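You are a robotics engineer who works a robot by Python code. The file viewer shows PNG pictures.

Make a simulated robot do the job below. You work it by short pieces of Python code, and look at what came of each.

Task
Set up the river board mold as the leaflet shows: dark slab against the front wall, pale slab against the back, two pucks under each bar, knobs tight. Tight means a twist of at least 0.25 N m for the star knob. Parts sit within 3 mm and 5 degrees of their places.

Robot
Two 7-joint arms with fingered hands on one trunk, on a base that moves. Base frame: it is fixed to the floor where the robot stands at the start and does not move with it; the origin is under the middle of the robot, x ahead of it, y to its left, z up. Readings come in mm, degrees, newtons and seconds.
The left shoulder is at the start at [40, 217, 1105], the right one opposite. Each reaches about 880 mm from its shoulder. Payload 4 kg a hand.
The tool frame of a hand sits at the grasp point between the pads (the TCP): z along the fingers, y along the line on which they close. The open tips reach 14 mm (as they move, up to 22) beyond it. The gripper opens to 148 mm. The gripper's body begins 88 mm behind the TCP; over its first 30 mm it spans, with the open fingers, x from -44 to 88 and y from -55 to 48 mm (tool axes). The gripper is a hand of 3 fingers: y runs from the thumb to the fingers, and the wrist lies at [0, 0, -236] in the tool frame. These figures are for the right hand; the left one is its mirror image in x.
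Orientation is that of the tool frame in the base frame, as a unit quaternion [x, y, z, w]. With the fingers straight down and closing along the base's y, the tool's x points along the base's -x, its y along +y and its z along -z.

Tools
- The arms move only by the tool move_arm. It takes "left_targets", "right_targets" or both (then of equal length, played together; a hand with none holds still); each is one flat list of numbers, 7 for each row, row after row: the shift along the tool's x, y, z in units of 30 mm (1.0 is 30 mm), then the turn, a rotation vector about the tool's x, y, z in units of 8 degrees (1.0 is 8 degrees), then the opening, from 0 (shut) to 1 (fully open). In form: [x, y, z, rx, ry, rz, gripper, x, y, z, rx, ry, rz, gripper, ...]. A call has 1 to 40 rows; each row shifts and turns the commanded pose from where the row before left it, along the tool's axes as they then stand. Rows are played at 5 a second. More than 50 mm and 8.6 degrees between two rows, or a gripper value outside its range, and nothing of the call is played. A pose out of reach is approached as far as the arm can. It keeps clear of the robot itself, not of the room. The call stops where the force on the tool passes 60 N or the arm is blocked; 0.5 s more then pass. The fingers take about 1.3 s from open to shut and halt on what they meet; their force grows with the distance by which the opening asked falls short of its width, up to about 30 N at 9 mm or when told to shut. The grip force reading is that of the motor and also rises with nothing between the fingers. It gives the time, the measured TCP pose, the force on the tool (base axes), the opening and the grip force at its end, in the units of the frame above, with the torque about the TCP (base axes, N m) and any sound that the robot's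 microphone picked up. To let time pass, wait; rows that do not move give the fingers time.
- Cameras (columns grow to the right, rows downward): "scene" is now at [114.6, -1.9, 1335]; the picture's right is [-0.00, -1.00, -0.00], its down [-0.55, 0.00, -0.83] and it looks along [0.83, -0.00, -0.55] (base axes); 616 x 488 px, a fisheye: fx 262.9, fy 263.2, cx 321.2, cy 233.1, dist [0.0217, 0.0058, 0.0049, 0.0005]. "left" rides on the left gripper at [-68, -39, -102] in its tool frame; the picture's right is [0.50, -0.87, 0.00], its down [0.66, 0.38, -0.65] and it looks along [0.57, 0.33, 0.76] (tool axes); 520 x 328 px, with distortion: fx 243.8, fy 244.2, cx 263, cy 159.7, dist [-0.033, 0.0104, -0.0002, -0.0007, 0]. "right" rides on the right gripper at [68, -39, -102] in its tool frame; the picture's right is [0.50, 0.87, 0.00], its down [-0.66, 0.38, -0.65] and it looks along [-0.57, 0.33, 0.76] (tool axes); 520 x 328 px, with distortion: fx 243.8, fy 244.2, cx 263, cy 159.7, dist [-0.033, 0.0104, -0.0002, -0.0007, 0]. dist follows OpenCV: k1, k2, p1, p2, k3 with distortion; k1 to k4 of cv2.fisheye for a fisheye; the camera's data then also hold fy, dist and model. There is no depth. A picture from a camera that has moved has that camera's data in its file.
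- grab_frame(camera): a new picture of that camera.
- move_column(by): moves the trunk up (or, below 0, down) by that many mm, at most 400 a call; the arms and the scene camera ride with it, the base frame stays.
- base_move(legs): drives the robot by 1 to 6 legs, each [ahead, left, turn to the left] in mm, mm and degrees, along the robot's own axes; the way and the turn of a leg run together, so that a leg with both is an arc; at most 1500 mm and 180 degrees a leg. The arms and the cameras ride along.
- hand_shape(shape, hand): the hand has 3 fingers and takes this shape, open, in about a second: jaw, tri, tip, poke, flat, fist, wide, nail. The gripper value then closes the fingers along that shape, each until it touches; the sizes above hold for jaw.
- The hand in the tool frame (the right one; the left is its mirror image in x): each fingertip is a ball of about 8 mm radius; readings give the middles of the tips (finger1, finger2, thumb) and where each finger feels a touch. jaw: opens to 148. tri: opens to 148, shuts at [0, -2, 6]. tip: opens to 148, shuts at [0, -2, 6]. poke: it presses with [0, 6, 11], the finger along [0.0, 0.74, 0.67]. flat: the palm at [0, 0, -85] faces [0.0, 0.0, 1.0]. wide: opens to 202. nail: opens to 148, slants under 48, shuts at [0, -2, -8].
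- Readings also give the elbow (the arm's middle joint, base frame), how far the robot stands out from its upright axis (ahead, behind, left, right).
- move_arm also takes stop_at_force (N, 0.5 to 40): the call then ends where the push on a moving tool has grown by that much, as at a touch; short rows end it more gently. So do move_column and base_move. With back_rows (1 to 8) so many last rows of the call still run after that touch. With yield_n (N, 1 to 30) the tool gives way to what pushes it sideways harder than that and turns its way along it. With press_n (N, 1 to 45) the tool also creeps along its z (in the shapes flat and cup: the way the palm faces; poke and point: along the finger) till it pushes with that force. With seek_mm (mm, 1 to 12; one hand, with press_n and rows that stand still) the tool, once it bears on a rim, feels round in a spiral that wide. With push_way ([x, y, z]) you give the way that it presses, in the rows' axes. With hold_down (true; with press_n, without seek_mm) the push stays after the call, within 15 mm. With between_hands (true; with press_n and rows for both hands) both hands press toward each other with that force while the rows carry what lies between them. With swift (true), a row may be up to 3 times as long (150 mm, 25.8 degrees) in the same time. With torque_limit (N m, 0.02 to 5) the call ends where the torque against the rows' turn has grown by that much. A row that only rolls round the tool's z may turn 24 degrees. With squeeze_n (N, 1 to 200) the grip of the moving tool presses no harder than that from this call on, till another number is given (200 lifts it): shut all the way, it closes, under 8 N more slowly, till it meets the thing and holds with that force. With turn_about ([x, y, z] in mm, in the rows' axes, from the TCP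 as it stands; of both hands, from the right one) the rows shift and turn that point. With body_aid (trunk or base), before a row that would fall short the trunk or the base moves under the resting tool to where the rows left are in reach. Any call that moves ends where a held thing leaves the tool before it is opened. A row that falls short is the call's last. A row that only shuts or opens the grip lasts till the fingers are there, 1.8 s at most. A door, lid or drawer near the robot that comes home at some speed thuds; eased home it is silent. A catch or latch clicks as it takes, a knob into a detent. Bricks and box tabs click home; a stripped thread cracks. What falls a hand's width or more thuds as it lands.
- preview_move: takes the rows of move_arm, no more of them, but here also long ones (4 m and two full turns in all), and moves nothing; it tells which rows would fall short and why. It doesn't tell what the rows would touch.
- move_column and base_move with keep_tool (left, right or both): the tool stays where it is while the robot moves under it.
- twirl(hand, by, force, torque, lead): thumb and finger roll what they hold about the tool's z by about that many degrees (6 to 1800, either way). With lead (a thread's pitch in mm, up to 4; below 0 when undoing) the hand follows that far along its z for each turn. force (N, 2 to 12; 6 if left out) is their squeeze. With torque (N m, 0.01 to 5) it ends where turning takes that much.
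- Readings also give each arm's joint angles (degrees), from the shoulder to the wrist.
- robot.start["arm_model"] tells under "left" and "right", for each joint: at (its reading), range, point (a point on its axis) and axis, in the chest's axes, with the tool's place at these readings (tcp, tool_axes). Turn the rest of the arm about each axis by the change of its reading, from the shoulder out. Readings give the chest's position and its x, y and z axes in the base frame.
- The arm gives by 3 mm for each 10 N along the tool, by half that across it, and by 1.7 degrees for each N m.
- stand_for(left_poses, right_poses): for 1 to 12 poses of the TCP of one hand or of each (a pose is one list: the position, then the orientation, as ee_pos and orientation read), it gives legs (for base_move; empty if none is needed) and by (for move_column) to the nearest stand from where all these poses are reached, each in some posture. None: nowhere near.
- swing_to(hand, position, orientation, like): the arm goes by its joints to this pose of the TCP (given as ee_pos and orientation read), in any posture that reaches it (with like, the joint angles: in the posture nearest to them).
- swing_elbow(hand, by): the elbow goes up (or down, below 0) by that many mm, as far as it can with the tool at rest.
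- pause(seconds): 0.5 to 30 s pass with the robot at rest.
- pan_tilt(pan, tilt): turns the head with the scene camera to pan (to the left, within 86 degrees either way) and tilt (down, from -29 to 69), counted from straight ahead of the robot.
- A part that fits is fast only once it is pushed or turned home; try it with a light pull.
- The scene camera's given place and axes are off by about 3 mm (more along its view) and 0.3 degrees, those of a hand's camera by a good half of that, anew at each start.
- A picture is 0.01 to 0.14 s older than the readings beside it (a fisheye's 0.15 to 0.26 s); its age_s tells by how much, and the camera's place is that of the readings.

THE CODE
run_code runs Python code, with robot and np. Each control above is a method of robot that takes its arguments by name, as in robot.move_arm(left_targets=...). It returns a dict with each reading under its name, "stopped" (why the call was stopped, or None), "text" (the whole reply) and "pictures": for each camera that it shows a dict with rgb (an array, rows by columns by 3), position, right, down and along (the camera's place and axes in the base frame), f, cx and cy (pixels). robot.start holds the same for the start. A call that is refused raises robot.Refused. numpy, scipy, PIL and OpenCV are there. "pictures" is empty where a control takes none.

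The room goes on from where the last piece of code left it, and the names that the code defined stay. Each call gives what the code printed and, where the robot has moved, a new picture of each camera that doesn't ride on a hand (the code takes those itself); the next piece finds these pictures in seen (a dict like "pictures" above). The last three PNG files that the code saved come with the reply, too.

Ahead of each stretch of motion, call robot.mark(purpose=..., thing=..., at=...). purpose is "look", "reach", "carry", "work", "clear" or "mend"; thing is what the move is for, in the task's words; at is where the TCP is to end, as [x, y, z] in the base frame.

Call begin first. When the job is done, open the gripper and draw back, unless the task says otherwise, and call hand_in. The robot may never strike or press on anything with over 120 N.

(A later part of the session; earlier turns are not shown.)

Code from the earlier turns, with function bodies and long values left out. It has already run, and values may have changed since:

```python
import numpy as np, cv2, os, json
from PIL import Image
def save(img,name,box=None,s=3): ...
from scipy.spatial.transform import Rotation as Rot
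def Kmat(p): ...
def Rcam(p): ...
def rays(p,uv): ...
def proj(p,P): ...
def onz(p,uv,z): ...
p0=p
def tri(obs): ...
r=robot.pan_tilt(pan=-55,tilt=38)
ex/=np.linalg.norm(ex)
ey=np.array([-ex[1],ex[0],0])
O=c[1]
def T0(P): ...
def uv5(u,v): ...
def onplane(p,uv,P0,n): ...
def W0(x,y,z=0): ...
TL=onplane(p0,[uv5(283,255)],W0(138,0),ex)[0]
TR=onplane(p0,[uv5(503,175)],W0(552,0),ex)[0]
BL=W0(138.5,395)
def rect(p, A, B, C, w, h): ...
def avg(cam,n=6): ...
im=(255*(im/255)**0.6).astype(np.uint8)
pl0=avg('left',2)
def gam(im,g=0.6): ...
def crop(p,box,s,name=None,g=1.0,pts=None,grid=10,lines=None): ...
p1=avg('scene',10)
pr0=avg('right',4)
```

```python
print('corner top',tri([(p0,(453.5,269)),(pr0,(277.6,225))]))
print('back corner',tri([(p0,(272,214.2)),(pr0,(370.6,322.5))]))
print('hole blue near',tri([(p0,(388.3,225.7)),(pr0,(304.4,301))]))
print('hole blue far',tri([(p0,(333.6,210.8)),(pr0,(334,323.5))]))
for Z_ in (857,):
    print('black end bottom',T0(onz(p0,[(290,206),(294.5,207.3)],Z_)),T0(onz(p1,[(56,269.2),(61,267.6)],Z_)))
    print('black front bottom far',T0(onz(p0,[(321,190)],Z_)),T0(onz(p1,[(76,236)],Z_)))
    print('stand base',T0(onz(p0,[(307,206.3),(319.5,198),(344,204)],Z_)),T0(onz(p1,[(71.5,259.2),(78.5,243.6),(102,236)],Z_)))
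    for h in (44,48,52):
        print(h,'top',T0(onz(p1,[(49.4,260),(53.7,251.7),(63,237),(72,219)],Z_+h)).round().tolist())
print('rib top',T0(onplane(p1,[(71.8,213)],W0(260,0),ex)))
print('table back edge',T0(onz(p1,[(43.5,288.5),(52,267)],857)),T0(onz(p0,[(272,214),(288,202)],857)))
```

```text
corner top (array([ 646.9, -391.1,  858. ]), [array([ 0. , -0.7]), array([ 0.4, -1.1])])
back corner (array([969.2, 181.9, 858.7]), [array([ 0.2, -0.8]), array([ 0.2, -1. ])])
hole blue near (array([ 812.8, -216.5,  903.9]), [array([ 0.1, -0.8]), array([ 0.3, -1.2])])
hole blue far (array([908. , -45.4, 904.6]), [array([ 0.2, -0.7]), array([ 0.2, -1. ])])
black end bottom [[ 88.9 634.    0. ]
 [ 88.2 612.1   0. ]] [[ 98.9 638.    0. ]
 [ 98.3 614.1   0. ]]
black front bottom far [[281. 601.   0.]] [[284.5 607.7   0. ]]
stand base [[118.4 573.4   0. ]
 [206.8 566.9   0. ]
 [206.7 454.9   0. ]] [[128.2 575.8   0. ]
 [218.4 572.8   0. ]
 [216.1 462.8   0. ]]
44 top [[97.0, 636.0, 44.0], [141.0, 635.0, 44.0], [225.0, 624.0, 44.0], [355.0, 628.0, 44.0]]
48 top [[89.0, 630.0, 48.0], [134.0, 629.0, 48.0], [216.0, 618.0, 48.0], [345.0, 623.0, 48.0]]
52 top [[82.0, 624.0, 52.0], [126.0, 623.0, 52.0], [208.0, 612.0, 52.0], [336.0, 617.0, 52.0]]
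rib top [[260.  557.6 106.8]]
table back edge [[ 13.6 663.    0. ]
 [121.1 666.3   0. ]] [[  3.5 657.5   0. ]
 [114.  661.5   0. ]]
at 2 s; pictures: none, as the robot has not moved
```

```python
AM=robot.start['arm_model']
def fk(hand,q,chain=False):
    m=AM[hand]; R=np.eye(3); t=np.zeros(3); pts=[]; axs=[]
    for i in range(7):
        a=np.array(m['axis'][i]); a=a/np.linalg.norm(a); pt=np.array(m['point'][i])
        pts.append(R@pt+t); axs.append(R@a)
        Ri=Rot.from_rotvec(a*np.radians(q[i]-m['at'][i])).as_matrix()
        t=t+R@(pt-Ri@pt); R=R@Ri
    P=R@np.array(m['tcp'])+t; Rt=R@np.array(m['tool_axes']).T
    return (P,Rt,np.array(pts),np.array(axs)) if chain else (P,Rt)
def ik(hand,P,R,q0,it=100,null=0.02):
    q=np.array(q0,float); rg=np.array(AM[hand]['range'])
    for k in range(it):
        p,r,pts,ax=fk(hand,q,True)
        e=np.r_[(P-p)/300,Rot.from_matrix(R@r.T).as_rotvec()]
        J=np.r_[np.cross(ax,p-pts).T/300,ax.T]
        Jp=J.T@np.linalg.inv(J@J.T+1e-3*np.eye(6))
        dq=Jp@e
        mid=rg.mean(1); half=(rg[:,1]-rg[:,0])/2
        g=-((q-mid)/half)**5
        if k<it-15: dq+=(np.eye(7)-Jp@J)@(g*null*10)
        n=np.abs(dq).max()
        if n>0.2: dq*=0.2/n
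        q=np.clip(q+np.degrees(dq),rg[:,0]+2,rg[:,1]-2)
    p,r=fk(hand,q)
    return q,np.linalg.norm(P-p),np.degrees(Rot.from_matrix(R@r.T).magnitude())
print(fk('left',AM['left']['at'],True)[2])
print(robot.preview_move(left_targets=[0,0,1,0,0,0,1]))
crop(pl0,(220,0,400,170),5,'a.png',0.6)
print(tri([(p0,(297,408)),(pl0,(333,14))]),tri([(p0,(247,377)),(pl0,(245,22))]))
```

```text
[[ 35.4 147.9   0.8]
 [ 35.4 218.    0.7]
 [124.6 269.7  37.6]
 [347.8 364.3 124.3]
 [433.1 331.9 146.3]
 [578.2 214.1 173.6]
 [578.6 214.  118.6]]
{'stopped': None, 'text': 'every row is in reach\nleft fingertips at the last pose, as now bent (base frame): [[658.0, 253.0, 1002.0], [516.0, 253.0, 1002.0], [587.0, 130.0, 1002.0]]', 'every row is in reach': '', 'left fingertips at the last pose, as now bent (base frame)': [[658.0, 253.0, 1002.0], [516.0, 253.0, 1002.0], [587.0, 130.0, 1002.0]], 'pictures': {}}
(array([443. ,  78.3, 375.8]), [array([ 1.9, -0.6]), array([-2. ,  2.1])]) (array([551.1, 287.1, 385.4]), [array([-0.9,  0. ]), array([ 0.9, -1.1])])
at 2 s; pictures: scene, a.png
```

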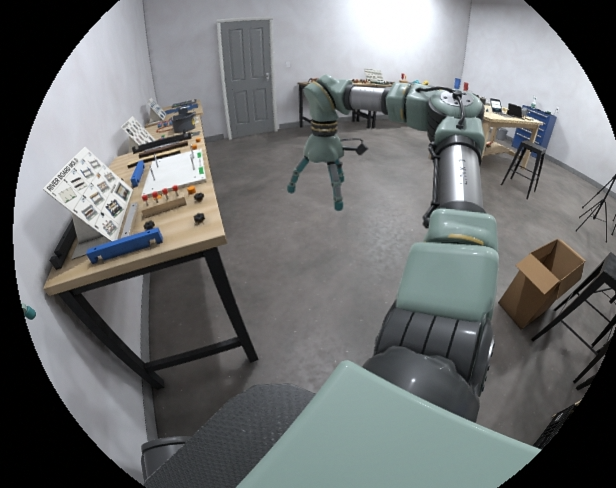

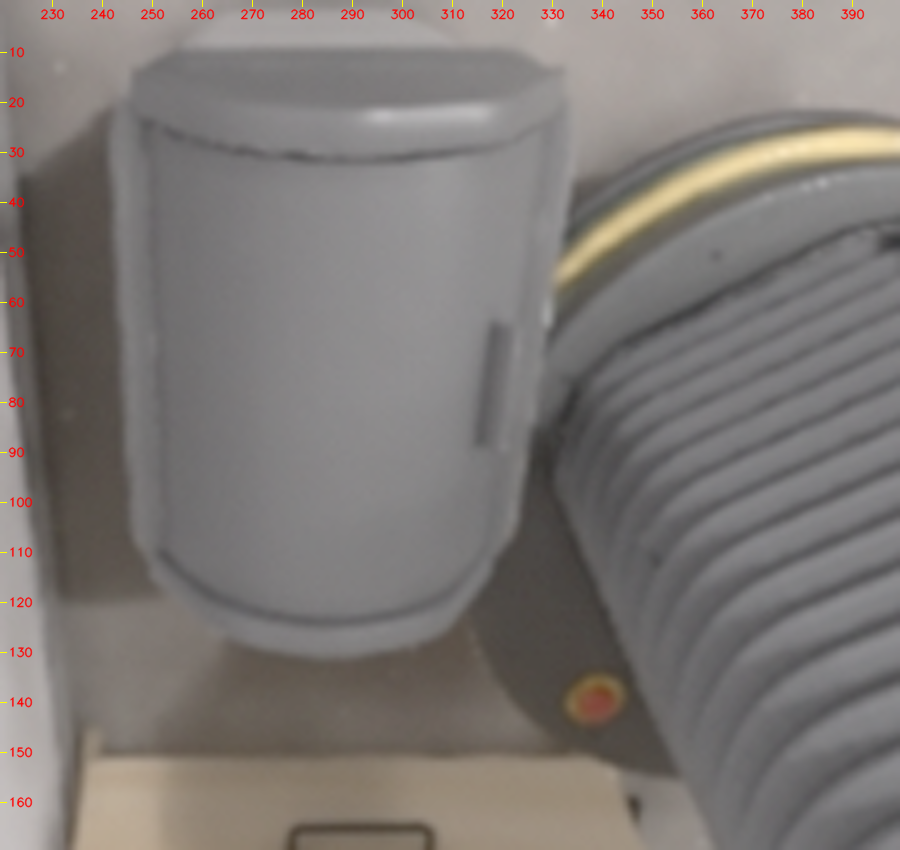

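```python
from scipy.spatial.transform import Slerp
ZT=858.5
TH=np.arctan2(ex[1],ex[0]); OT=np.array([O[0],O[1],ZT])
def RT(): return Rot.from_rotvec([0,0,TH]).as_matrix()
def W(P): return np.array(P,float)@RT().T+OT          # table -> base
def T(P): return (np.array(P,float)-OT)@RT()          # base -> table
def Rz(a): return Rot.from_euler('z',a,degrees=True).as_matrix()
def Rx(a): return Rot.from_euler('x',a,degrees=True).as_matrix()
def Ry(a): return Rot.from_euler('y',a,degrees=True).as_matrix()
RD=np.diag([-1.,1,-1])   # fingers down, tool y = +y
S={}
def upd(r):
    for k,v in r.items():
        if k not in('pictures','text'): S[k]=v
    return r
upd(r if 'left_ee_pos' in r else robot.start)
def pose(h): return T(S[h+'_ee_pos']), RT().T@Rot.from_quat(S[h+'_orientation']).as_matrix()
def rob():
    x,y,a=S['robot x, y, heading']; t=T([x,y,0]); return np.array([t[0],t[1],a-np.degrees(TH)])
def leg(a,b):
    d=(Rz(-a[2])@np.array([b[0]-a[0],b[1]-a[1],0]))[:2]; th=np.radians(b[2]-a[2])
    if abs(th)>1e-4:
        V=np.array([[np.sin(th),-(1-np.cos(th))],[1-np.cos(th),np.sin(th)]])/th; d=np.linalg.solve(V,d)
    return [float(d[0]),float(d[1]),float(np.degrees(th))]
def eul(R): return Rot.from_matrix(R@RD.T).as_euler('zxy',degrees=True)[[1,2,0]]  # rx, ry, yaw
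def ori(yaw=0,rx=0,ry=0): return Ry(ry)@Rx(rx)@Rz(yaw)@RD
def show(r=None,hands=('left','right')):
    if r is not None:
        print('stopped:',r.get('stopped'),'t',r.get('t'))
        known=('stopped','text','t','pictures','trunk travel left (down, up)','robot x, y, heading','stands out','chest position','chest axes','head pan, tilt')
        for k,v in r.items():
            if k not in known and not any(k==h+'_'+s for h in('left','right') for s in('ee_pos','orientation','wrist_force','moment','opening','grip_force','shape','fingertips','joint angles','elbow')): print('  >',k,v)
    for h in hands:
        P,R=pose(h)
        print(h,'T',P,'rx,ry,yaw',eul(R),'F',np.array(S[h+'_wrist_force'])@RT(),'M',np.round(np.array(S[h+'_moment'])@RT(),2).tolist(),'open',S[h+'_opening'],'grip',S[h+'_grip_force'])
        print('   q',S[h+'_joint angles'],'elbow',T(S[h+'_elbow']),'tips',S[h+'_fingertips'])
def chestT(rb=None,cz=None):
    if rb is None: return T(S['chest position']),RT().T@np.array(S['chest axes']).T
    return np.array([rb[0],rb[1],(cz if cz else S['chest position'][2])-ZT]),Rz(rb[2])
def ikT(h,P,R,q0=None,rb=None,cz=None):
    c,Rc=chestT(rb,cz)
    q,e,a=ik(h,Rc.T@(np.array(P)-c),Rc.T@R,q0 if q0 is not None else S[h+'_joint angles'])
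    pts=fk(h,q,True)[2]@Rc.T+c
    return q,round(e,1),round(a,1),pts[3],pts[5]
print(rob())
goal=[-335,-45,12]
print(ikT('left',[150,630,28],ori(0,12,-30),rb=goal))
print(ikT('left',[70,610,35],ori(0,0,0),rb=goal))
L=leg(rob(),goal); print(L)
end=W([goal[0],goal[1],0])+Rz(goal[2]+np.degrees(TH))@np.array([586,210,179])
robot.mark(purpose='reach',thing='long wall behind the leaflet',at=end.round().tolist())
r=upd(robot.base_move(legs=[L])); show(r); print(rob())
r=upd(robot.pan_tilt(pan=35,tilt=33))
```

```text
[-751.5   29.4   29.1]
(array([  90.2,   65.7,  -94.3,   72.6, -117.9,   65.6, -106. ]), np.float64(0.0), np.float64(0.0), array([-238.7,  526.1,  244.9]), array([ 34.7, 581. , 227.6]))
(array([ 101.4,   56.6, -108.7,   53.9, -112.6,  104.7, -139. ]), np.float64(0.0), np.float64(0.0), array([-188.7,  504.8,  281.8]), array([ 69.9, 610. , 270.6]))
[365.30859355497427, -216.61217461090934, -17.07622934883118]
stopped: None t 4.9
left T [195.3 279.  178.5] rx,ry,yaw [ 0.   0.3 11.8] F [-0.6  0.3 -0.6] M [0.04, -0.01, 0.04] open 147.6 grip 0.0
   q [112.3, 28.0, -100.1, 67.5, -113.8, 121.2, -92.6] elbow [-67.  379.6 366.6] tips [[-70.6, 40.9, 6.0], [71.1, 40.5, 5.9], [-0.3, -82.1, 5.7]]
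right T [ 177.8 -512.4  149.3] rx,ry,yaw [ 0.1  0.3 11.7] F [-0.3 -0.4  0. ] M [-0.0, 0.02, 0.01] open 147.9 grip 0.1
   q [-21.4, 115.2, 17.9, 84.2, -99.5, 105.5, 58.9] elbow [-102.9 -552.4  390. ] tips [[71.2, 40.8, 6.1], [-70.9, 41.0, 6.2], [0.0, -81.6, 6.1]]
[-340.  -49.   12.]
at 7 s; pictures: scene
```

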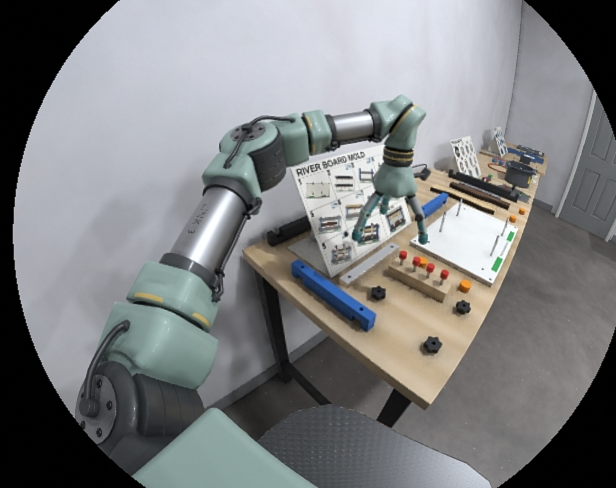

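```python
p2=avg('scene',8); pl2=avg('left',4); pr2=avg('right',4)
def box_edges(c,size,R=np.eye(3)):
    c=np.array(c,float); h=np.array(size)/2; E=[]
    for ax in range(3):
        o=[i for i in range(3) if i!=ax]
        for s1 in(-1,1):
            for s2 in(-1,1):
                a=np.zeros(3); a[o[0]]=s1*h[o[0]]; a[o[1]]=s2*h[o[1]]; b=a.copy(); a[ax]=-h[ax]; b[ax]=h[ax]
                E.append((c+R@a,c+R@b))
    return E
def pj(p,P): return proj(p,W(P))
def elines(p,E,n=12): return [pj(p,np.linspace(a,b,n)) for a,b in E]
def tz(p,uv,z=0): return T(onz(p,uv,ZT+np.array(z)))
def triT(obs):
    X,e=tri(obs); return T(X),e
crop(p2,(235,140,425,335),6,'a.png',0.7)
crop(pl2,(0,0,520,328),2,'b.png',0.8,grid=20)
crop(p2,(235,200,335,280),11,'c.png',0.6)
```

```text
at 7 s; pictures: a.png, b.png, c.png
```

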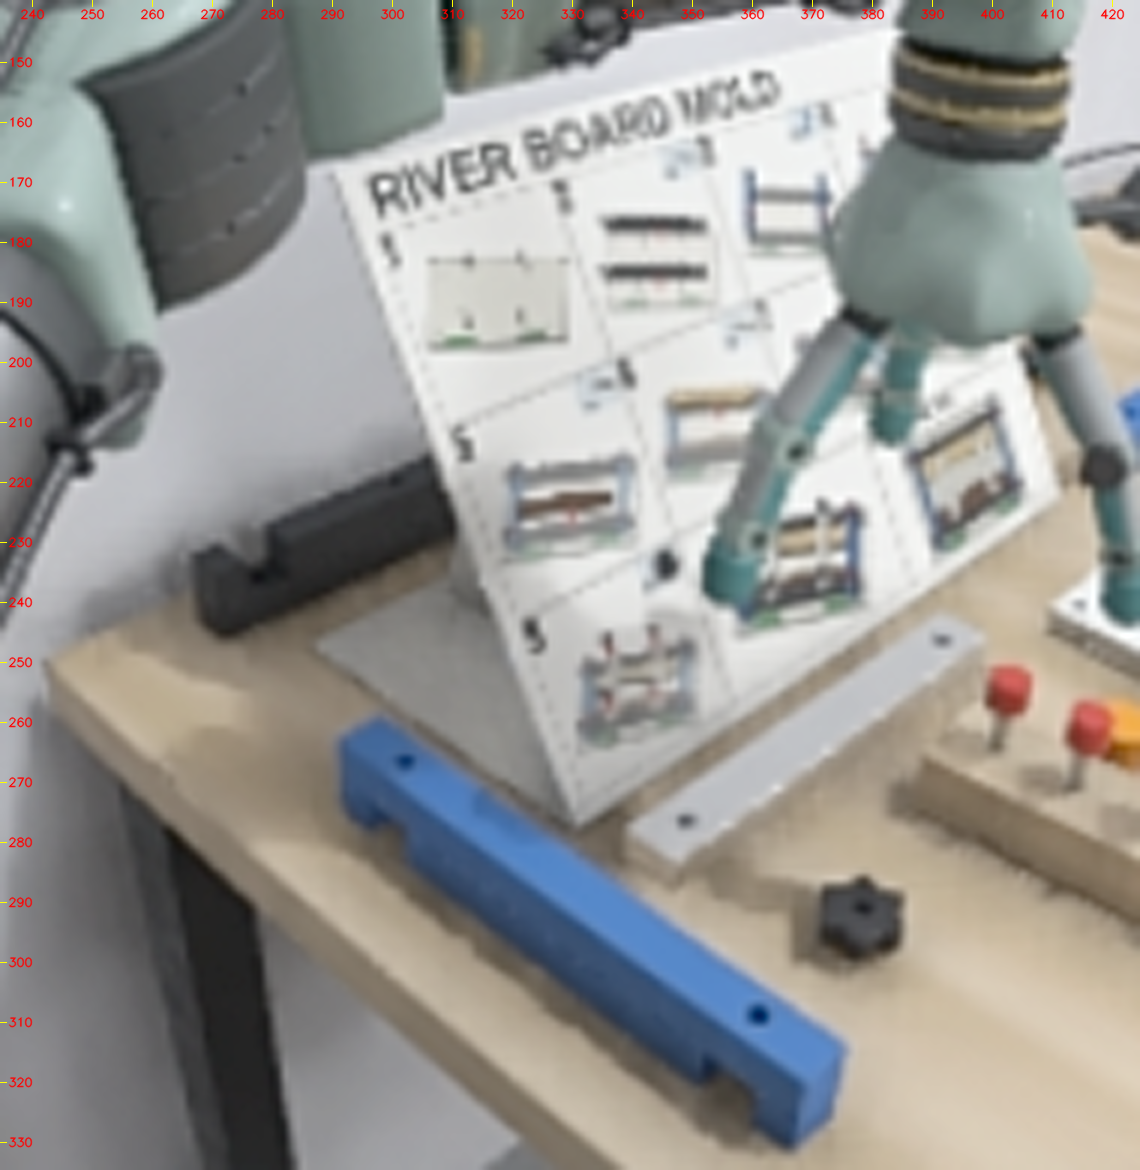

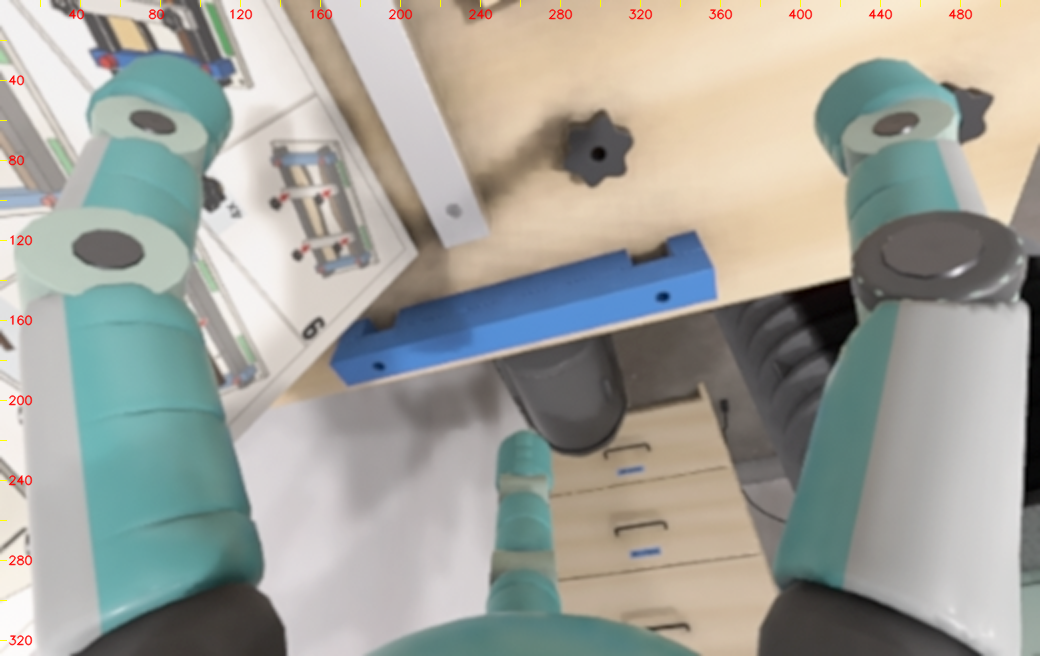

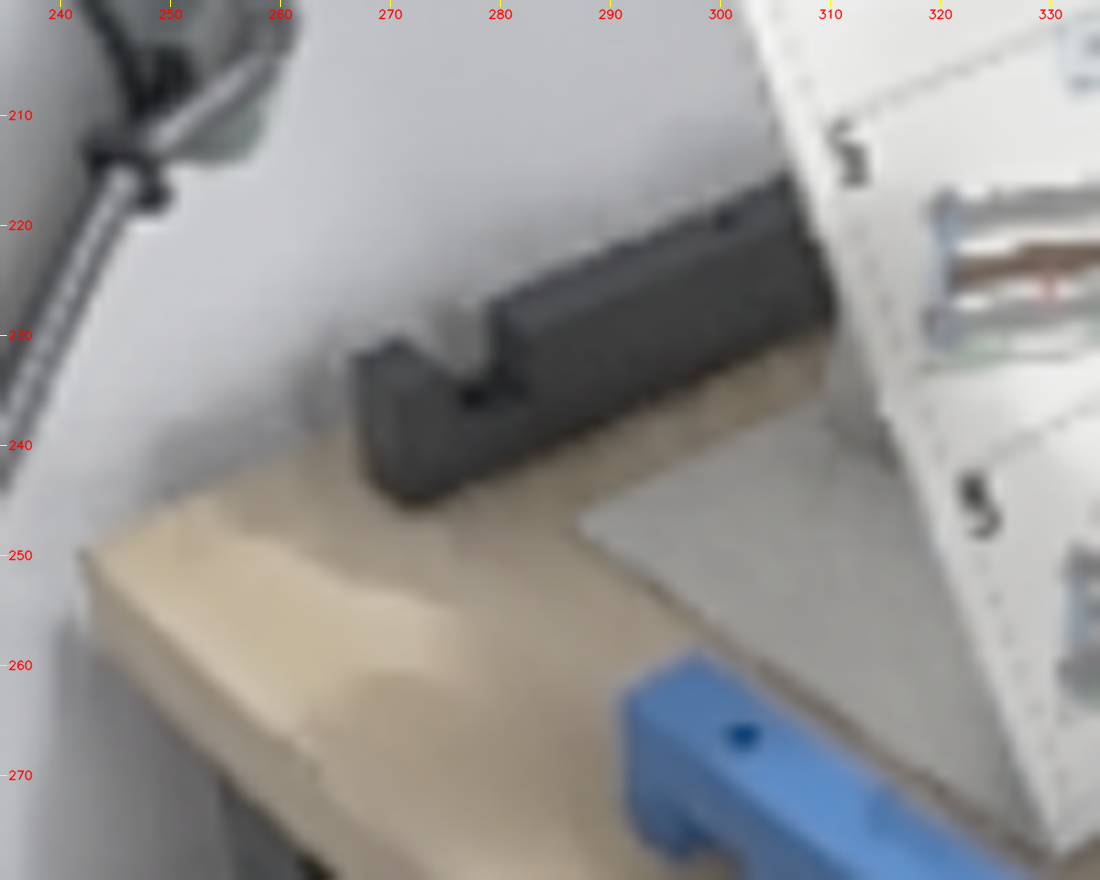

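```python
print('blue hole near',triT([(p0,(388.3,225.7)),(pr0,(304.4,301)),(p2,(361,308.8)),(pl2,(331,148))]))
print('blue hole far',triT([(p0,(333.6,210.8)),(pr0,(334,323.5)),(p2,(302.1,266.4)),(pl2,(189.2,182.7)),(p1,(94.7,248.4))]))
print('knob hole',triT([(p2,(378.3,290.7)),(pl2,(299.2,76.7))]))
print('bar hole',triT([(p2,(348.8,276.3)),(pl2,(226.7,104.7))]))
print('leaf BL',triT([(p2,(330.6,277.5)),(pl2,(209,126.3))]))
print('leaf TL',triT([(p2,(289.8,168.3)),(p0,(316.4,141)),(p1,(43.3,189))]))
print('black end bottom front',triT([(p2,(271.7,246)),(p0,(294.5,207.3)),(p1,(61,267.6))]))
print('black end top back',triT([(p2,(266.7,231.8)),(p0,(289.3,196.5)),(p1,(49.4,260))]))
print('black hole',triT([(p2,(300.5,219.6)),(p1,(63,237))]))
print('black front bottom',tz(p2,[(271.7,246),(290,238),(309.5,229.3)]))
print('black top back',tz(p2,[(266.7,231.8),(279,227),(305.5,215.5)],46), tz(p2,[(300.5,219.6)],46))
print('stand',tz(p2,[(287,246.8),(309.3,236.5)],1))
print('table',tz(p2,[(241.8,249.7),(266,238.5),(429.5,404)],0))
```

```text
blue hole near (array([ 63.1, 233.4,  43.4]), [array([ 0.2, -0.4]), array([-0.2, -2.1]), array([ 0.4, -0.9]), array([-0.5,  2. ])])
blue hole far (array([ 63.6, 429.6,  44.7]), [array([ 0.3, -0.5]), array([-0.4, -1.5]), array([ 0.7, -1.2]), array([0.5, 1.8]), array([-0.,  1.])])
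knob hole (array([154.4, 250.9,  17.3]), [array([0.6, 0.3]), array([-1.2,  1. ])])
bar hole (array([145.6, 341.8,  12.1]), [array([0.3, 0.2]), array([-0.6,  0.5])])
leaf BL (array([117.7, 381.4,  -0.4]), [array([0.2, 0.1]), array([-0.3,  0.3])])
leaf TL (array([111.1, 522.7, 266.4]), [array([0.1, 0.1]), array([ 0.3, -0.4]), array([-0.2,  0.6])])
black end bottom front (array([ 80.5, 603.2,   6.1]), [array([ 0. , -0.3]), array([ 0.7, -0.4]), array([-0.2,  1. ])])
black end top back (array([ 82.9, 627.1,  46.4]), [array([-0.1, -0.3]), array([ 0.6, -0.5]), array([0.1, 1.1])])
black hole (array([198.2, 603.5,  53.9]), [array([-0.3, -0.5]), array([0.5, 0.2])])
black front bottom [[ 84.  609.6   0. ]
 [153.6 605.4   0. ]
 [234.4 601.7   0. ]]
black top back [[ 82.3 625.8  46. ]
 [126.5 622.3  46. ]
 [234.7 620.7  46. ]] [[205.1 611.   46. ]]
stand [[116.2 571.9   1. ]
 [204.1 567.7   1. ]]
table [[  2.1 658.1   0. ]
 [ 93.8 657.6   0. ]
 [ -0.8   1.3   0. ]]
at 7 s; pictures: none, as the robot has not moved
```

```python
def dense(wps,blend=60,n=40):
    # wps: list of (P,R,g[,speed]); corners rounded
    K=len(wps); P=[np.array(w[0],float) for w in wps]
    Rs=Rot.from_matrix([w[1] for w in wps]); sl=Slerp(np.arange(K),Rs); G=np.array([w[2] for w in wps],float)
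    sp=[w[3] if len(w)>3 else 1. for w in wps]
    u=np.linspace(0,K-1,(K-1)*n+1)
    lin=lambda t:np.array([np.interp(t,np.arange(K),[p[i] for p in P]) for i in range(3)]).T
    X=lin(u)
    for k in range(1,K-1):
        l0=np.linalg.norm(P[k]-P[k-1]); l1=np.linalg.norm(P[k+1]-P[k])
        bl=blend[k-1] if hasattr(blend,'__len__') else blend
        if min(l0,l1)<1 or bl<=0: continue
        b=min(bl,l0/2,l1/2); a0=k-b/l0; a1=k+b/l1
        A,B=lin(np.array([a0,a1]))
        m=(u>a0)&(u<a1); t=np.where(u[m]<k,(u[m]-a0)/(k-a0)/2,.5+(u[m]-k)/(a1-k)/2)[:,None]
        X[m]=(1-t)**2*A+2*t*(1-t)*P[k]+t**2*B
    v=np.array([sp[min(int(np.ceil(t-1e-9)),K-1)] for t in u])
    return u,X,sl,G,v
def cost(d,step,rstep):
    u,X,sl,G,v=d; Rr=sl(u)
    c=np.maximum(np.linalg.norm(np.diff(X,axis=0),axis=1)/step,np.degrees((Rr[:-1].inv()*Rr[1:]).magnitude())/rstep)/v[1:]
    return np.r_[0,np.cumsum(c+1e-6)]
def sample(d,c,N,ease=True):
    u,X,sl,G,v=d
    w=np.ones(N)
    if ease and N>=4: w[0]=w[-1]=.5
    s=np.cumsum(w)/w.sum()*c[-1]; t=np.clip(np.interp(s,c,u),0,u[-1])
    return [(np.array([np.interp(x,u,X[:,i]) for i in range(3)]),sl(x).as_matrix(),float(np.interp(x,np.arange(len(G)),G))) for x in t]
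def torows(P,R,ps):
    out=[]
    for p,r,g in ps:
        out+=list(R.T@(p-P)/30)+list(np.degrees(Rot.from_matrix(R.T@r).as_rotvec())/8)+[min(1,max(0,g))]
        P,R=p,r
    return [float(x) for x in out]
GR={'left':1.,'right':1.}
def plan(spec,step=42,rstep=8,blend=60,nmin=1,hold=0):
    ds={};N=nmin
    for h,w in spec.items():
        P,R=pose(h); full=[(P,R,GR[h])]
        for x in w:
            x=list(x)+[None]*(3-len(x))
            if x[0] is None: x[0]=full[-1][0]
            if x[1] is None: x[1]=full[-1][1]
            if x[2] is None: x[2]=full[-1][2]
            full.append(tuple(x))
        d=dense(full,blend); c=cost(d,step,rstep); ds[h]=(d,c)
        n=int(np.ceil(c[-1]-1e-3)); N=max(N,n+1 if n>=3 else n)
    out={}
    for h,(d,c) in ds.items():
        ps=sample(d,c,N); out[h]=ps+[ps[-1]]*hold
    return out
def go(spec,step=42,rstep=8,blend=60,nmin=1,hold=0,dry=False,quiet=False,**kw):
    pl=plan(spec,step,rstep,blend,nmin,hold)
    rows={h:torows(*pose(h),ps) for h,ps in pl.items()}
    N=len(next(iter(pl.values())))
    if dry:
        print(N,'rows:',robot.preview_move(**{h+'_targets':x[:280] for h,x in rows.items()})['text']); return pl
    for i in range(0,N,40):
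        r=upd(robot.move_arm(**{h+'_targets':x[7*i:7*(i+40)] for h,x in rows.items()},**kw))
        for h in pl: GR[h]=pl[h][min(i+40,N)-1][2]
        if r['stopped']: break
    if not quiet: show(r,list(spec))
    return r
def mark(purpose,thing,at): robot.mark(purpose=purpose,thing=thing,at=[round(float(x)) for x in W(at)])
Rg1=ori(-3,12,-30)
wp={'left':[([10,400,185],ori(4,5,-12),.6),([-25,612,110],Rg1,.41),([45,621,72],Rg1,.41),([116,621,68],Rg1,.41,.6)]}
pl=go(wp,dry=True)
q=S['left_joint angles']
for P,R,g in pl['left'][::2]:
    q,e,a,el,wr=ikT('left',P,R,q); print(P,'cam',P+R@np.array([-80,-50,-105]),'el',el,'wr',wr,q,e)
```

```text
16 rows: every row is in reach
left fingertips at the last pose, as now bent (base frame): [[1120.0, 100.0, 966.0], [1015.0, 167.0, 896.0], [1015.0, 25.0, 906.0]]
[177.1 289.9 178.3] cam [263.5 255.2 284.4] el [-85.7 389.4 386.8] wr [173.1 287.4 413.8] [ 116.8   30.3 -108.3   72.4 -105.1  113.2  -88.9] 0.0
[107.5 335.7 181.1] cam [183.6 293.  292. ] el [-158.7  457.4  380.8] wr [ 85.  325.1 415.4] [ 120.9   45.7 -106.4   94.  -110.3  112.   -84.2] 0.0
[ 39.3 383.3 182.8] cam [104.3 332.9 297.5] el [-237.3  504.7  355.7] wr [ -2.2 365.4 414. ] [ 124.1   60.5 -103.7  109.1 -117.2  115.6  -87.5] 0.0
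[  1.2 453.6 166. ] cam [ 52.  394.7 283.8] el [-308.9  531.7  305.3] wr [-65.  425.  390.3] [ 120.    74.9  -97.6  114.8 -126.9  116.8  -98.4] 0.0
[-11.7 531.2 138.6] cam [ 24.8 464.3 257.4] el [-363.2  537.4  262.8] wr [-102.5  492.   352.4] [ 101.4   85.3  -81.6  112.1 -131.1  107.2 -108.2] 0.0
[-13.1 605.8 106.9] cam [  8.1 531.1 224.7] el [-402.2  533.7  255.6] wr [-128.4  556.9  306.4] [  73.4   91.8  -62.7  104.6 -124.5   84.2 -111.6] 0.0
[ 53.9 620.4  73.7] cam [ 75.1 545.6 191.6] el [-337.5  538.2  246.1] wr [-61.4 571.5 273.3] [  86.1   81.6  -80.5   92.8 -125.1   78.  -110.4] 0.0
[103.5 621.   68.7] cam [124.7 546.2 186.5] el [-288.2  533.7  254.8] wr [-11.7 572.1 268.2] [  93.8   73.9  -91.1   84.  -122.4   74.2 -109.5] 0.0
at 7 s; pictures: scene
```

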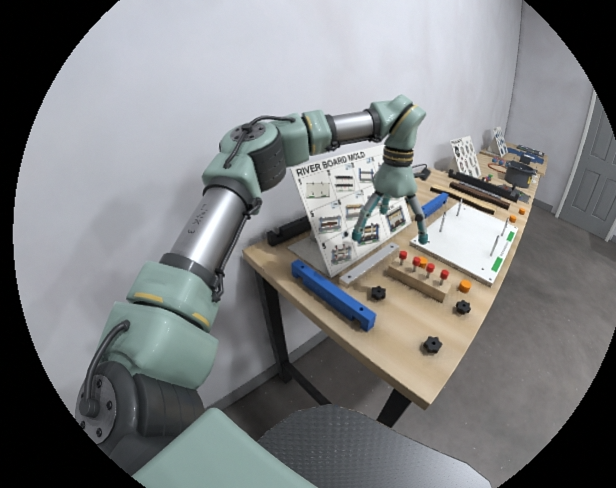

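```python
mark('reach','long wall behind the leaflet',[116,621,68])
r=go({'left':[([10,400,180],ori(4,5,-14),.6),([5,618,92],Rg1,.41),([116,621,68],Rg1,.41,.5)]},blend=[90,50])
pl3=avg('left',4); p3=avg('scene',4)
E=box_edges([83+205,616.5-10.5,23],[410,20,46],Rz(-3))
crop(pl3,(0,0,520,328),2,'a.png',0.7,grid=20,lines=elines(pl3,E,30))
crop(p3,(200,120,360,280),6,'b.png',0.7)
```

```text
stopped: None t 11.5
  > left joints allow a turn about the tool's z of [60.0, -290.0]
left T [113.7 621.   70.3] rx,ry,yaw [ 11.9 -30.2  -3.1] F [-0.  -0.6  0.4] M [-0.01, -0.04, 0.02] open 60.6 grip 0.1
   q [103.5, 72.8, -104.3, 83.1, -117.7, 69.3, -107.3] elbow [-283.7  531.1  271.6] tips [[-32.8, 19.6, 5.7], [32.1, 19.1, 6.1], [0.2, -38.3, 5.8]]
at 11 s; pictures: scene, a.png, b.png
```

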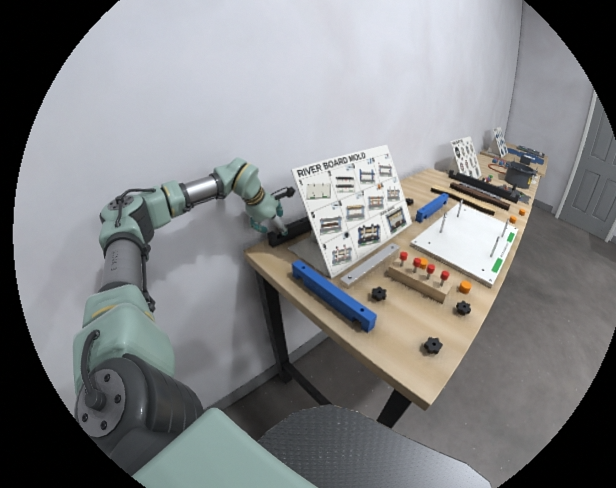

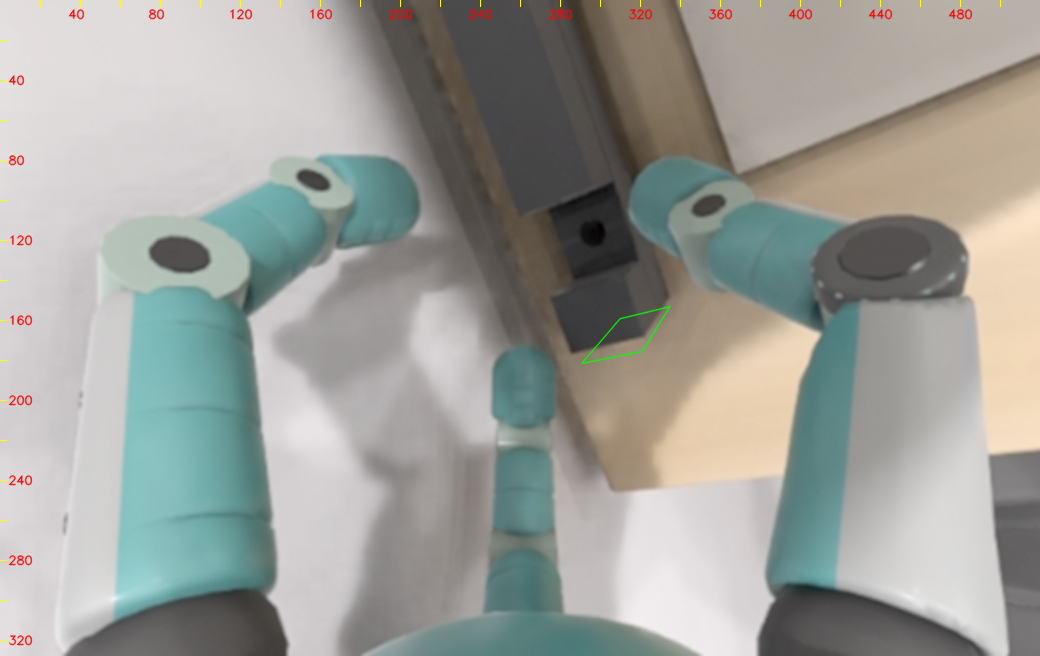

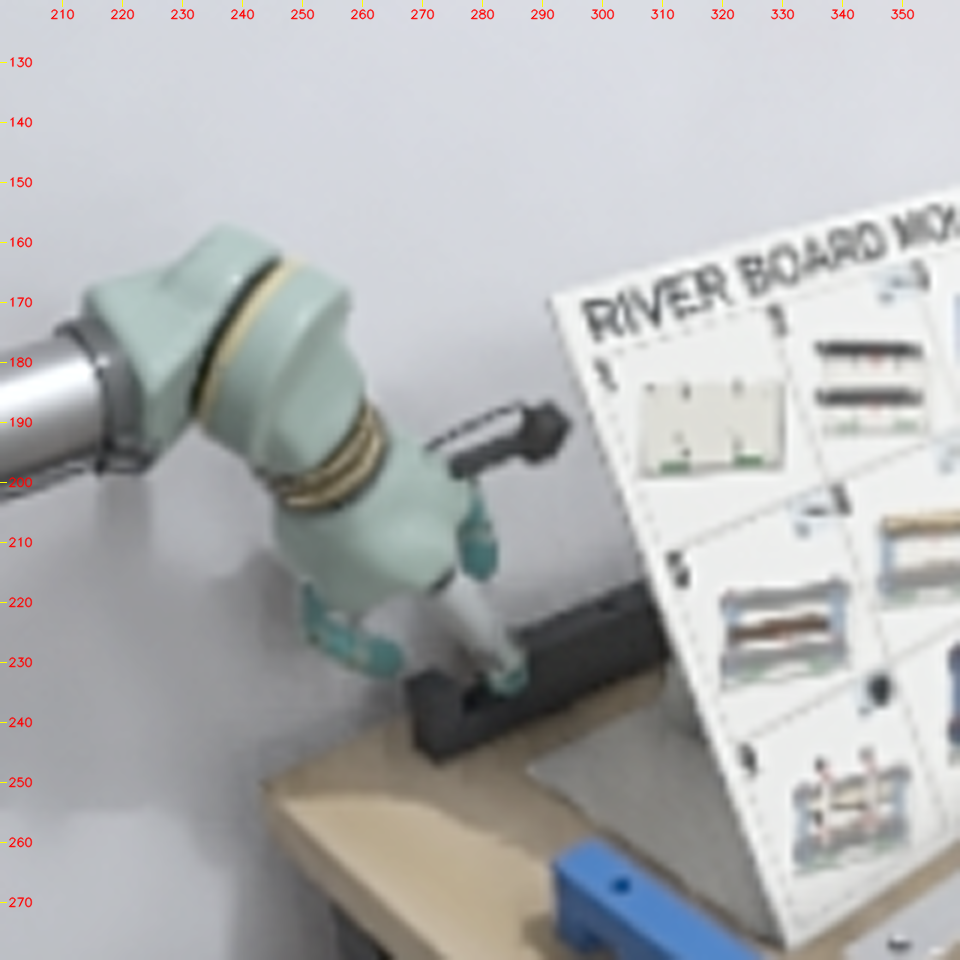

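```python
def elines(p,E,n=30):
    out=[]
    for a,b in E:
        q=pj(p,np.linspace(a,b,n)); q=q[np.abs(q).max(1)<1500]
        if len(q)>1: out.append(q)
    return out
crop(pl3,(200,0,380,200),5,'a.png',0.5)
for h in (42,44,46):
    print(h,tz(pl3,[(275.5,148),(285,176),(323,167.5),(260,108),(296,96),(222,1),(260,1)],h).round(1).tolist())
print('bottom',tz(pl3,[(333,148),(281,1)],0), 'table corner',tz(pl3,[(306,245),(204,1),(520,225)],0),'stand',tz(pl3,[(369,87),(335,1)],1))
print(triT([(pl3,(285,176)),(p2,(266.7,231.8)),(p0,(289.3,196.5))]),triT([(pl3,(306,245)),(p2,(241.8,249.7)),(p0,(272,214.2))]))
```

```text
42 [[106.2, 629.5, 42.0], [86.9, 630.8, 42.0], [85.8, 605.1, 42.0], [132.8, 628.9, 42.0], [130.5, 604.8, 42.0], [197.5, 625.2, 42.0], [184.8, 604.1, 42.0]]
44 [[106.4, 628.5, 44.0], [87.5, 629.8, 44.0], [86.3, 604.5, 44.0], [132.7, 627.9, 44.0], [130.4, 604.1, 44.0], [196.4, 624.2, 44.0], [183.9, 603.5, 44.0]]
46 [[106.7, 627.5, 46.0], [88.0, 628.8, 46.0], [86.9, 603.8, 46.0], [132.6, 626.9, 46.0], [130.3, 603.5, 46.0], [195.3, 623.3, 46.0], [183.0, 602.8, 46.0]]
bottom [[ 86.6 606.4   0. ]
 [195.3 603.9   0. ]] table corner [[  8.6 659.5   0. ]
 [228.8 659.6   0. ]
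 [  6.1 515.    0. ]] stand [[118.6 570.2   1. ]
 [176.2 572.3   1. ]]
(array([ 86.2, 632.1,  41.2]), [array([-0.8,  1. ]), array([0.1, 0. ]), array([0.1, 0.1])]) (array([  5.4, 661.4,  -3.9]), [array([0.5, 0.6]), array([0.6, 0.1]), array([-0.4, -0.1])])
at 11 s; pictures: a.png
```

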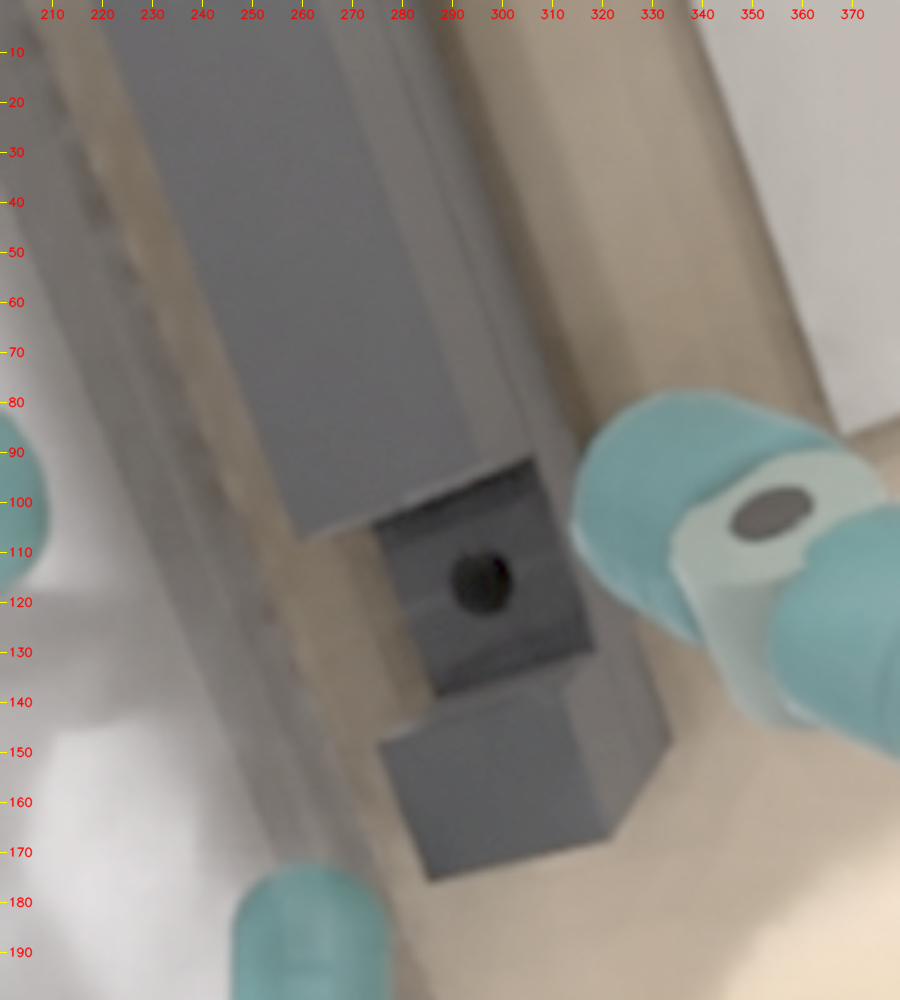

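```python
Rg1=ori(-2,12,-25)
mark('reach','long wall behind the leaflet',[145,623,28])
r=go({'left':[([145,623,28],Rg1,.41)]},step=12,stop_at_force=8)
def grip(h,g,n=1,quiet=False,**kw):
    r=upd(robot.move_arm(**{h+'_targets':[0,0,0,0,0,0,g]*n},**kw)); GR[h]=g
    if not quiet: show(r,[h])
    return r
if not r['stopped']:
    r=grip('left',0)
pl4=avg('left',2)
crop(pl4,(0,0,520,328),2,'a.png',0.6,grid=20)
```

```text
stopped: None t 14.0
  > left joints allow a turn about the tool's z of [60.0, -290.0]
left T [145.2 622.9  27. ] rx,ry,yaw [ 12.4 -24.9  -1.8] F [-0.1  0.  -0.5] M [-0.0, 0.04, 0.01] open 60.6 grip 0.0
   q [98.0, 64.1, -105.2, 71.9, -114.9, 68.2, -108.6] elbow [-230.3  518.4  266.7] tips [[-32.8, 19.6, 5.7], [32.1, 19.1, 6.1], [0.2, -38.3, 5.8]]
stopped: None t 16.2
  > left_mean force [0.09, 0.3, 0.15]
  > left_touch [[-10.3, 1.4, 6.4], [9.6, 0.5, 5.2], [0.5, -24.6, 7.1]]
  > right_mean force [0.01, -0.04, -0.03]
  > left joints allow a turn about the tool's z of [60.0, -290.0]
left T [145.  623.   27.7] rx,ry,yaw [ 12.3 -24.9  -1.8] F [-0.8  0.6  0.6] M [-0.04, 0.0, 0.0] open 24.7 grip 0.0
   q [98.0, 64.2, -105.2, 71.9, -114.9, 68.2, -108.6] elbow [-229.4  521.9  265.4] tips [[-10.2, 7.2, 6.8], [9.9, 7.3, 7.2], [-0.8, -32.0, 5.6]]
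at 16 s; pictures: scene, a.png
```

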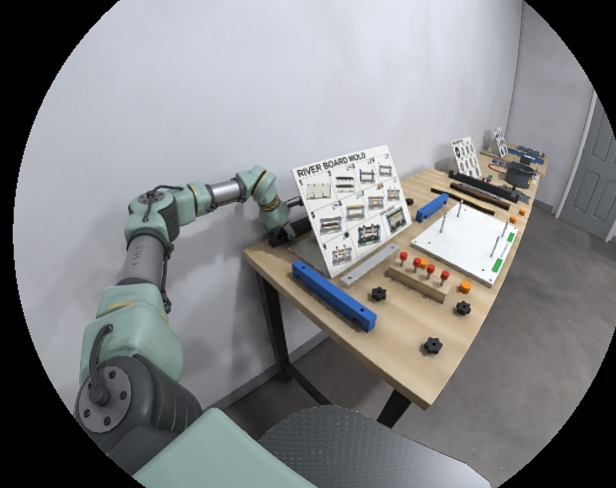

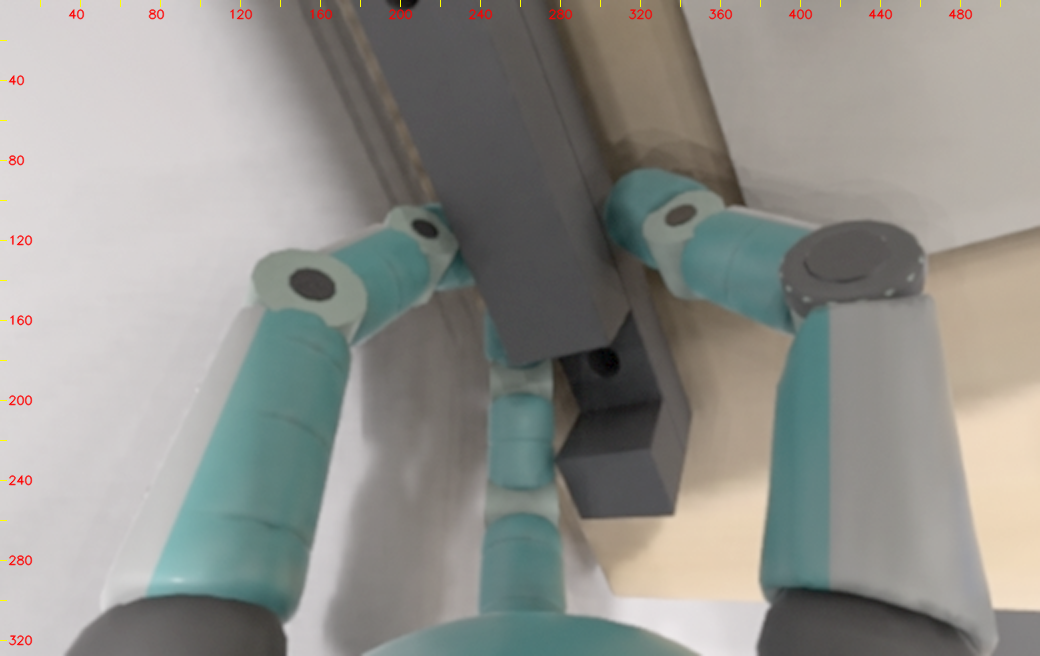

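```python
print(r['text'])
print(tz(pl4,[(291,259),(337,257),(254,181),(303,174),(200,0)],43))
```

```text
t: 16.2
left_ee_pos: [1074.4, 83.5, 886.2]
left_orientation: [0.236, 0.942, 0.051, 0.233]
left_wrist_force: [-0.4, 0.9, 0.6]
left_mean force: [0.09, 0.3, 0.15]
left_moment: [-0.03, 0.02, 0.0]
left_opening: 24.7
left_grip_force: 0.0
left_shape: jaw
left_fingertips: [[-10.2, 7.2, 6.8], [9.9, 7.3, 7.2], [-0.8, -32.0, 5.6]]
left_touch: [[-10.3, 1.4, 6.4], [9.6, 0.5, 5.2], [0.5, -24.6, 7.1]]
left_joint angles: [98.0, 64.2, -105.2, 71.9, -114.9, 68.2, -108.6]
left_elbow: [698.1, 177.1, 1123.9]
right_ee_pos: [550.7, -923.2, 1008.2]
right_orientation: [0.151, 0.989, 0.001, -0.001]
right_wrist_force: [0.4, -0.3, 0.5]
right_mean force: [0.01, -0.04, -0.03]
right_moment: [-0.02, 0.03, 0.01]
right_opening: 147.9
right_grip_force: 0.0
right_shape: jaw
right_fingertips: [[71.2, 40.8, 6.1], [-70.9, 41.0, 6.2], [0.0, -81.6, 6.1]]
right_joint angles: [-21.7, 115.0, 18.0, 84.3, -99.5, 105.2, 59.2]
right_elbow: [283.1, -823.9, 1246.8]
left joints allow a turn about the tool's z of: [60.0, -290.0]
trunk travel left (down, up): [-275.0, 231.0]
robot x, y, heading: [324.0, -268.0, -17.1]
stands out: [646.0, 276.0, 605.0, 651.0]
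chest position: [329.4, -268.5, 1107.1]
chest axes: [[0.9551, -0.2963, -0.0036], [0.2963, 0.9551, 0.0], [0.0034, -0.0011, 1.0]]
head pan, tilt: [35.1, 32.9]
[[ 86.5 626.   43. ]
 [ 86.1 601.3  43. ]
 [134.  626.1  43. ]
 [131.6 601.1  43. ]
 [211.6 612.8  43. ]]
at 16 s; pictures: none, as the robot has not moved
```

```python
mark('carry','long wall, out from behind the leaflet',[-85,601,29])
r=go({'left':[([-85,601,29],ori(2,12,-25),0)]},step=22)
pl5=avg('left',2); p5=avg('scene',6)
crop(pl5,(0,0,520,328),2,'a.png',0.6,grid=20)
crop(p5,(160,170,340,320),6,'b.png',0.6)
```

```text
stopped: None t 19.1
  > left_touch [None, None, [0.0, -25.9, 5.9]]
  > left joints allow a turn about the tool's z of [60.0, -300.0]
left T [-82.5 602.4  28.7] rx,ry,yaw [ 11.9 -24.9   1.7] F [-0.8  0.1  0. ] M [0.01, 0.03, 0.03] open 23.5 grip 30.4
   q [106.6, 101.9, -104.3, 112.4, -127.7, 80.6, -107.6] elbow [-459.3  518.8  225.9] tips [[-5.2, 3.9, 5.7], [5.3, 4.8, 4.8], [0.1, -30.6, 6.0]]
at 19 s; pictures: scene, a.png, b.png
```

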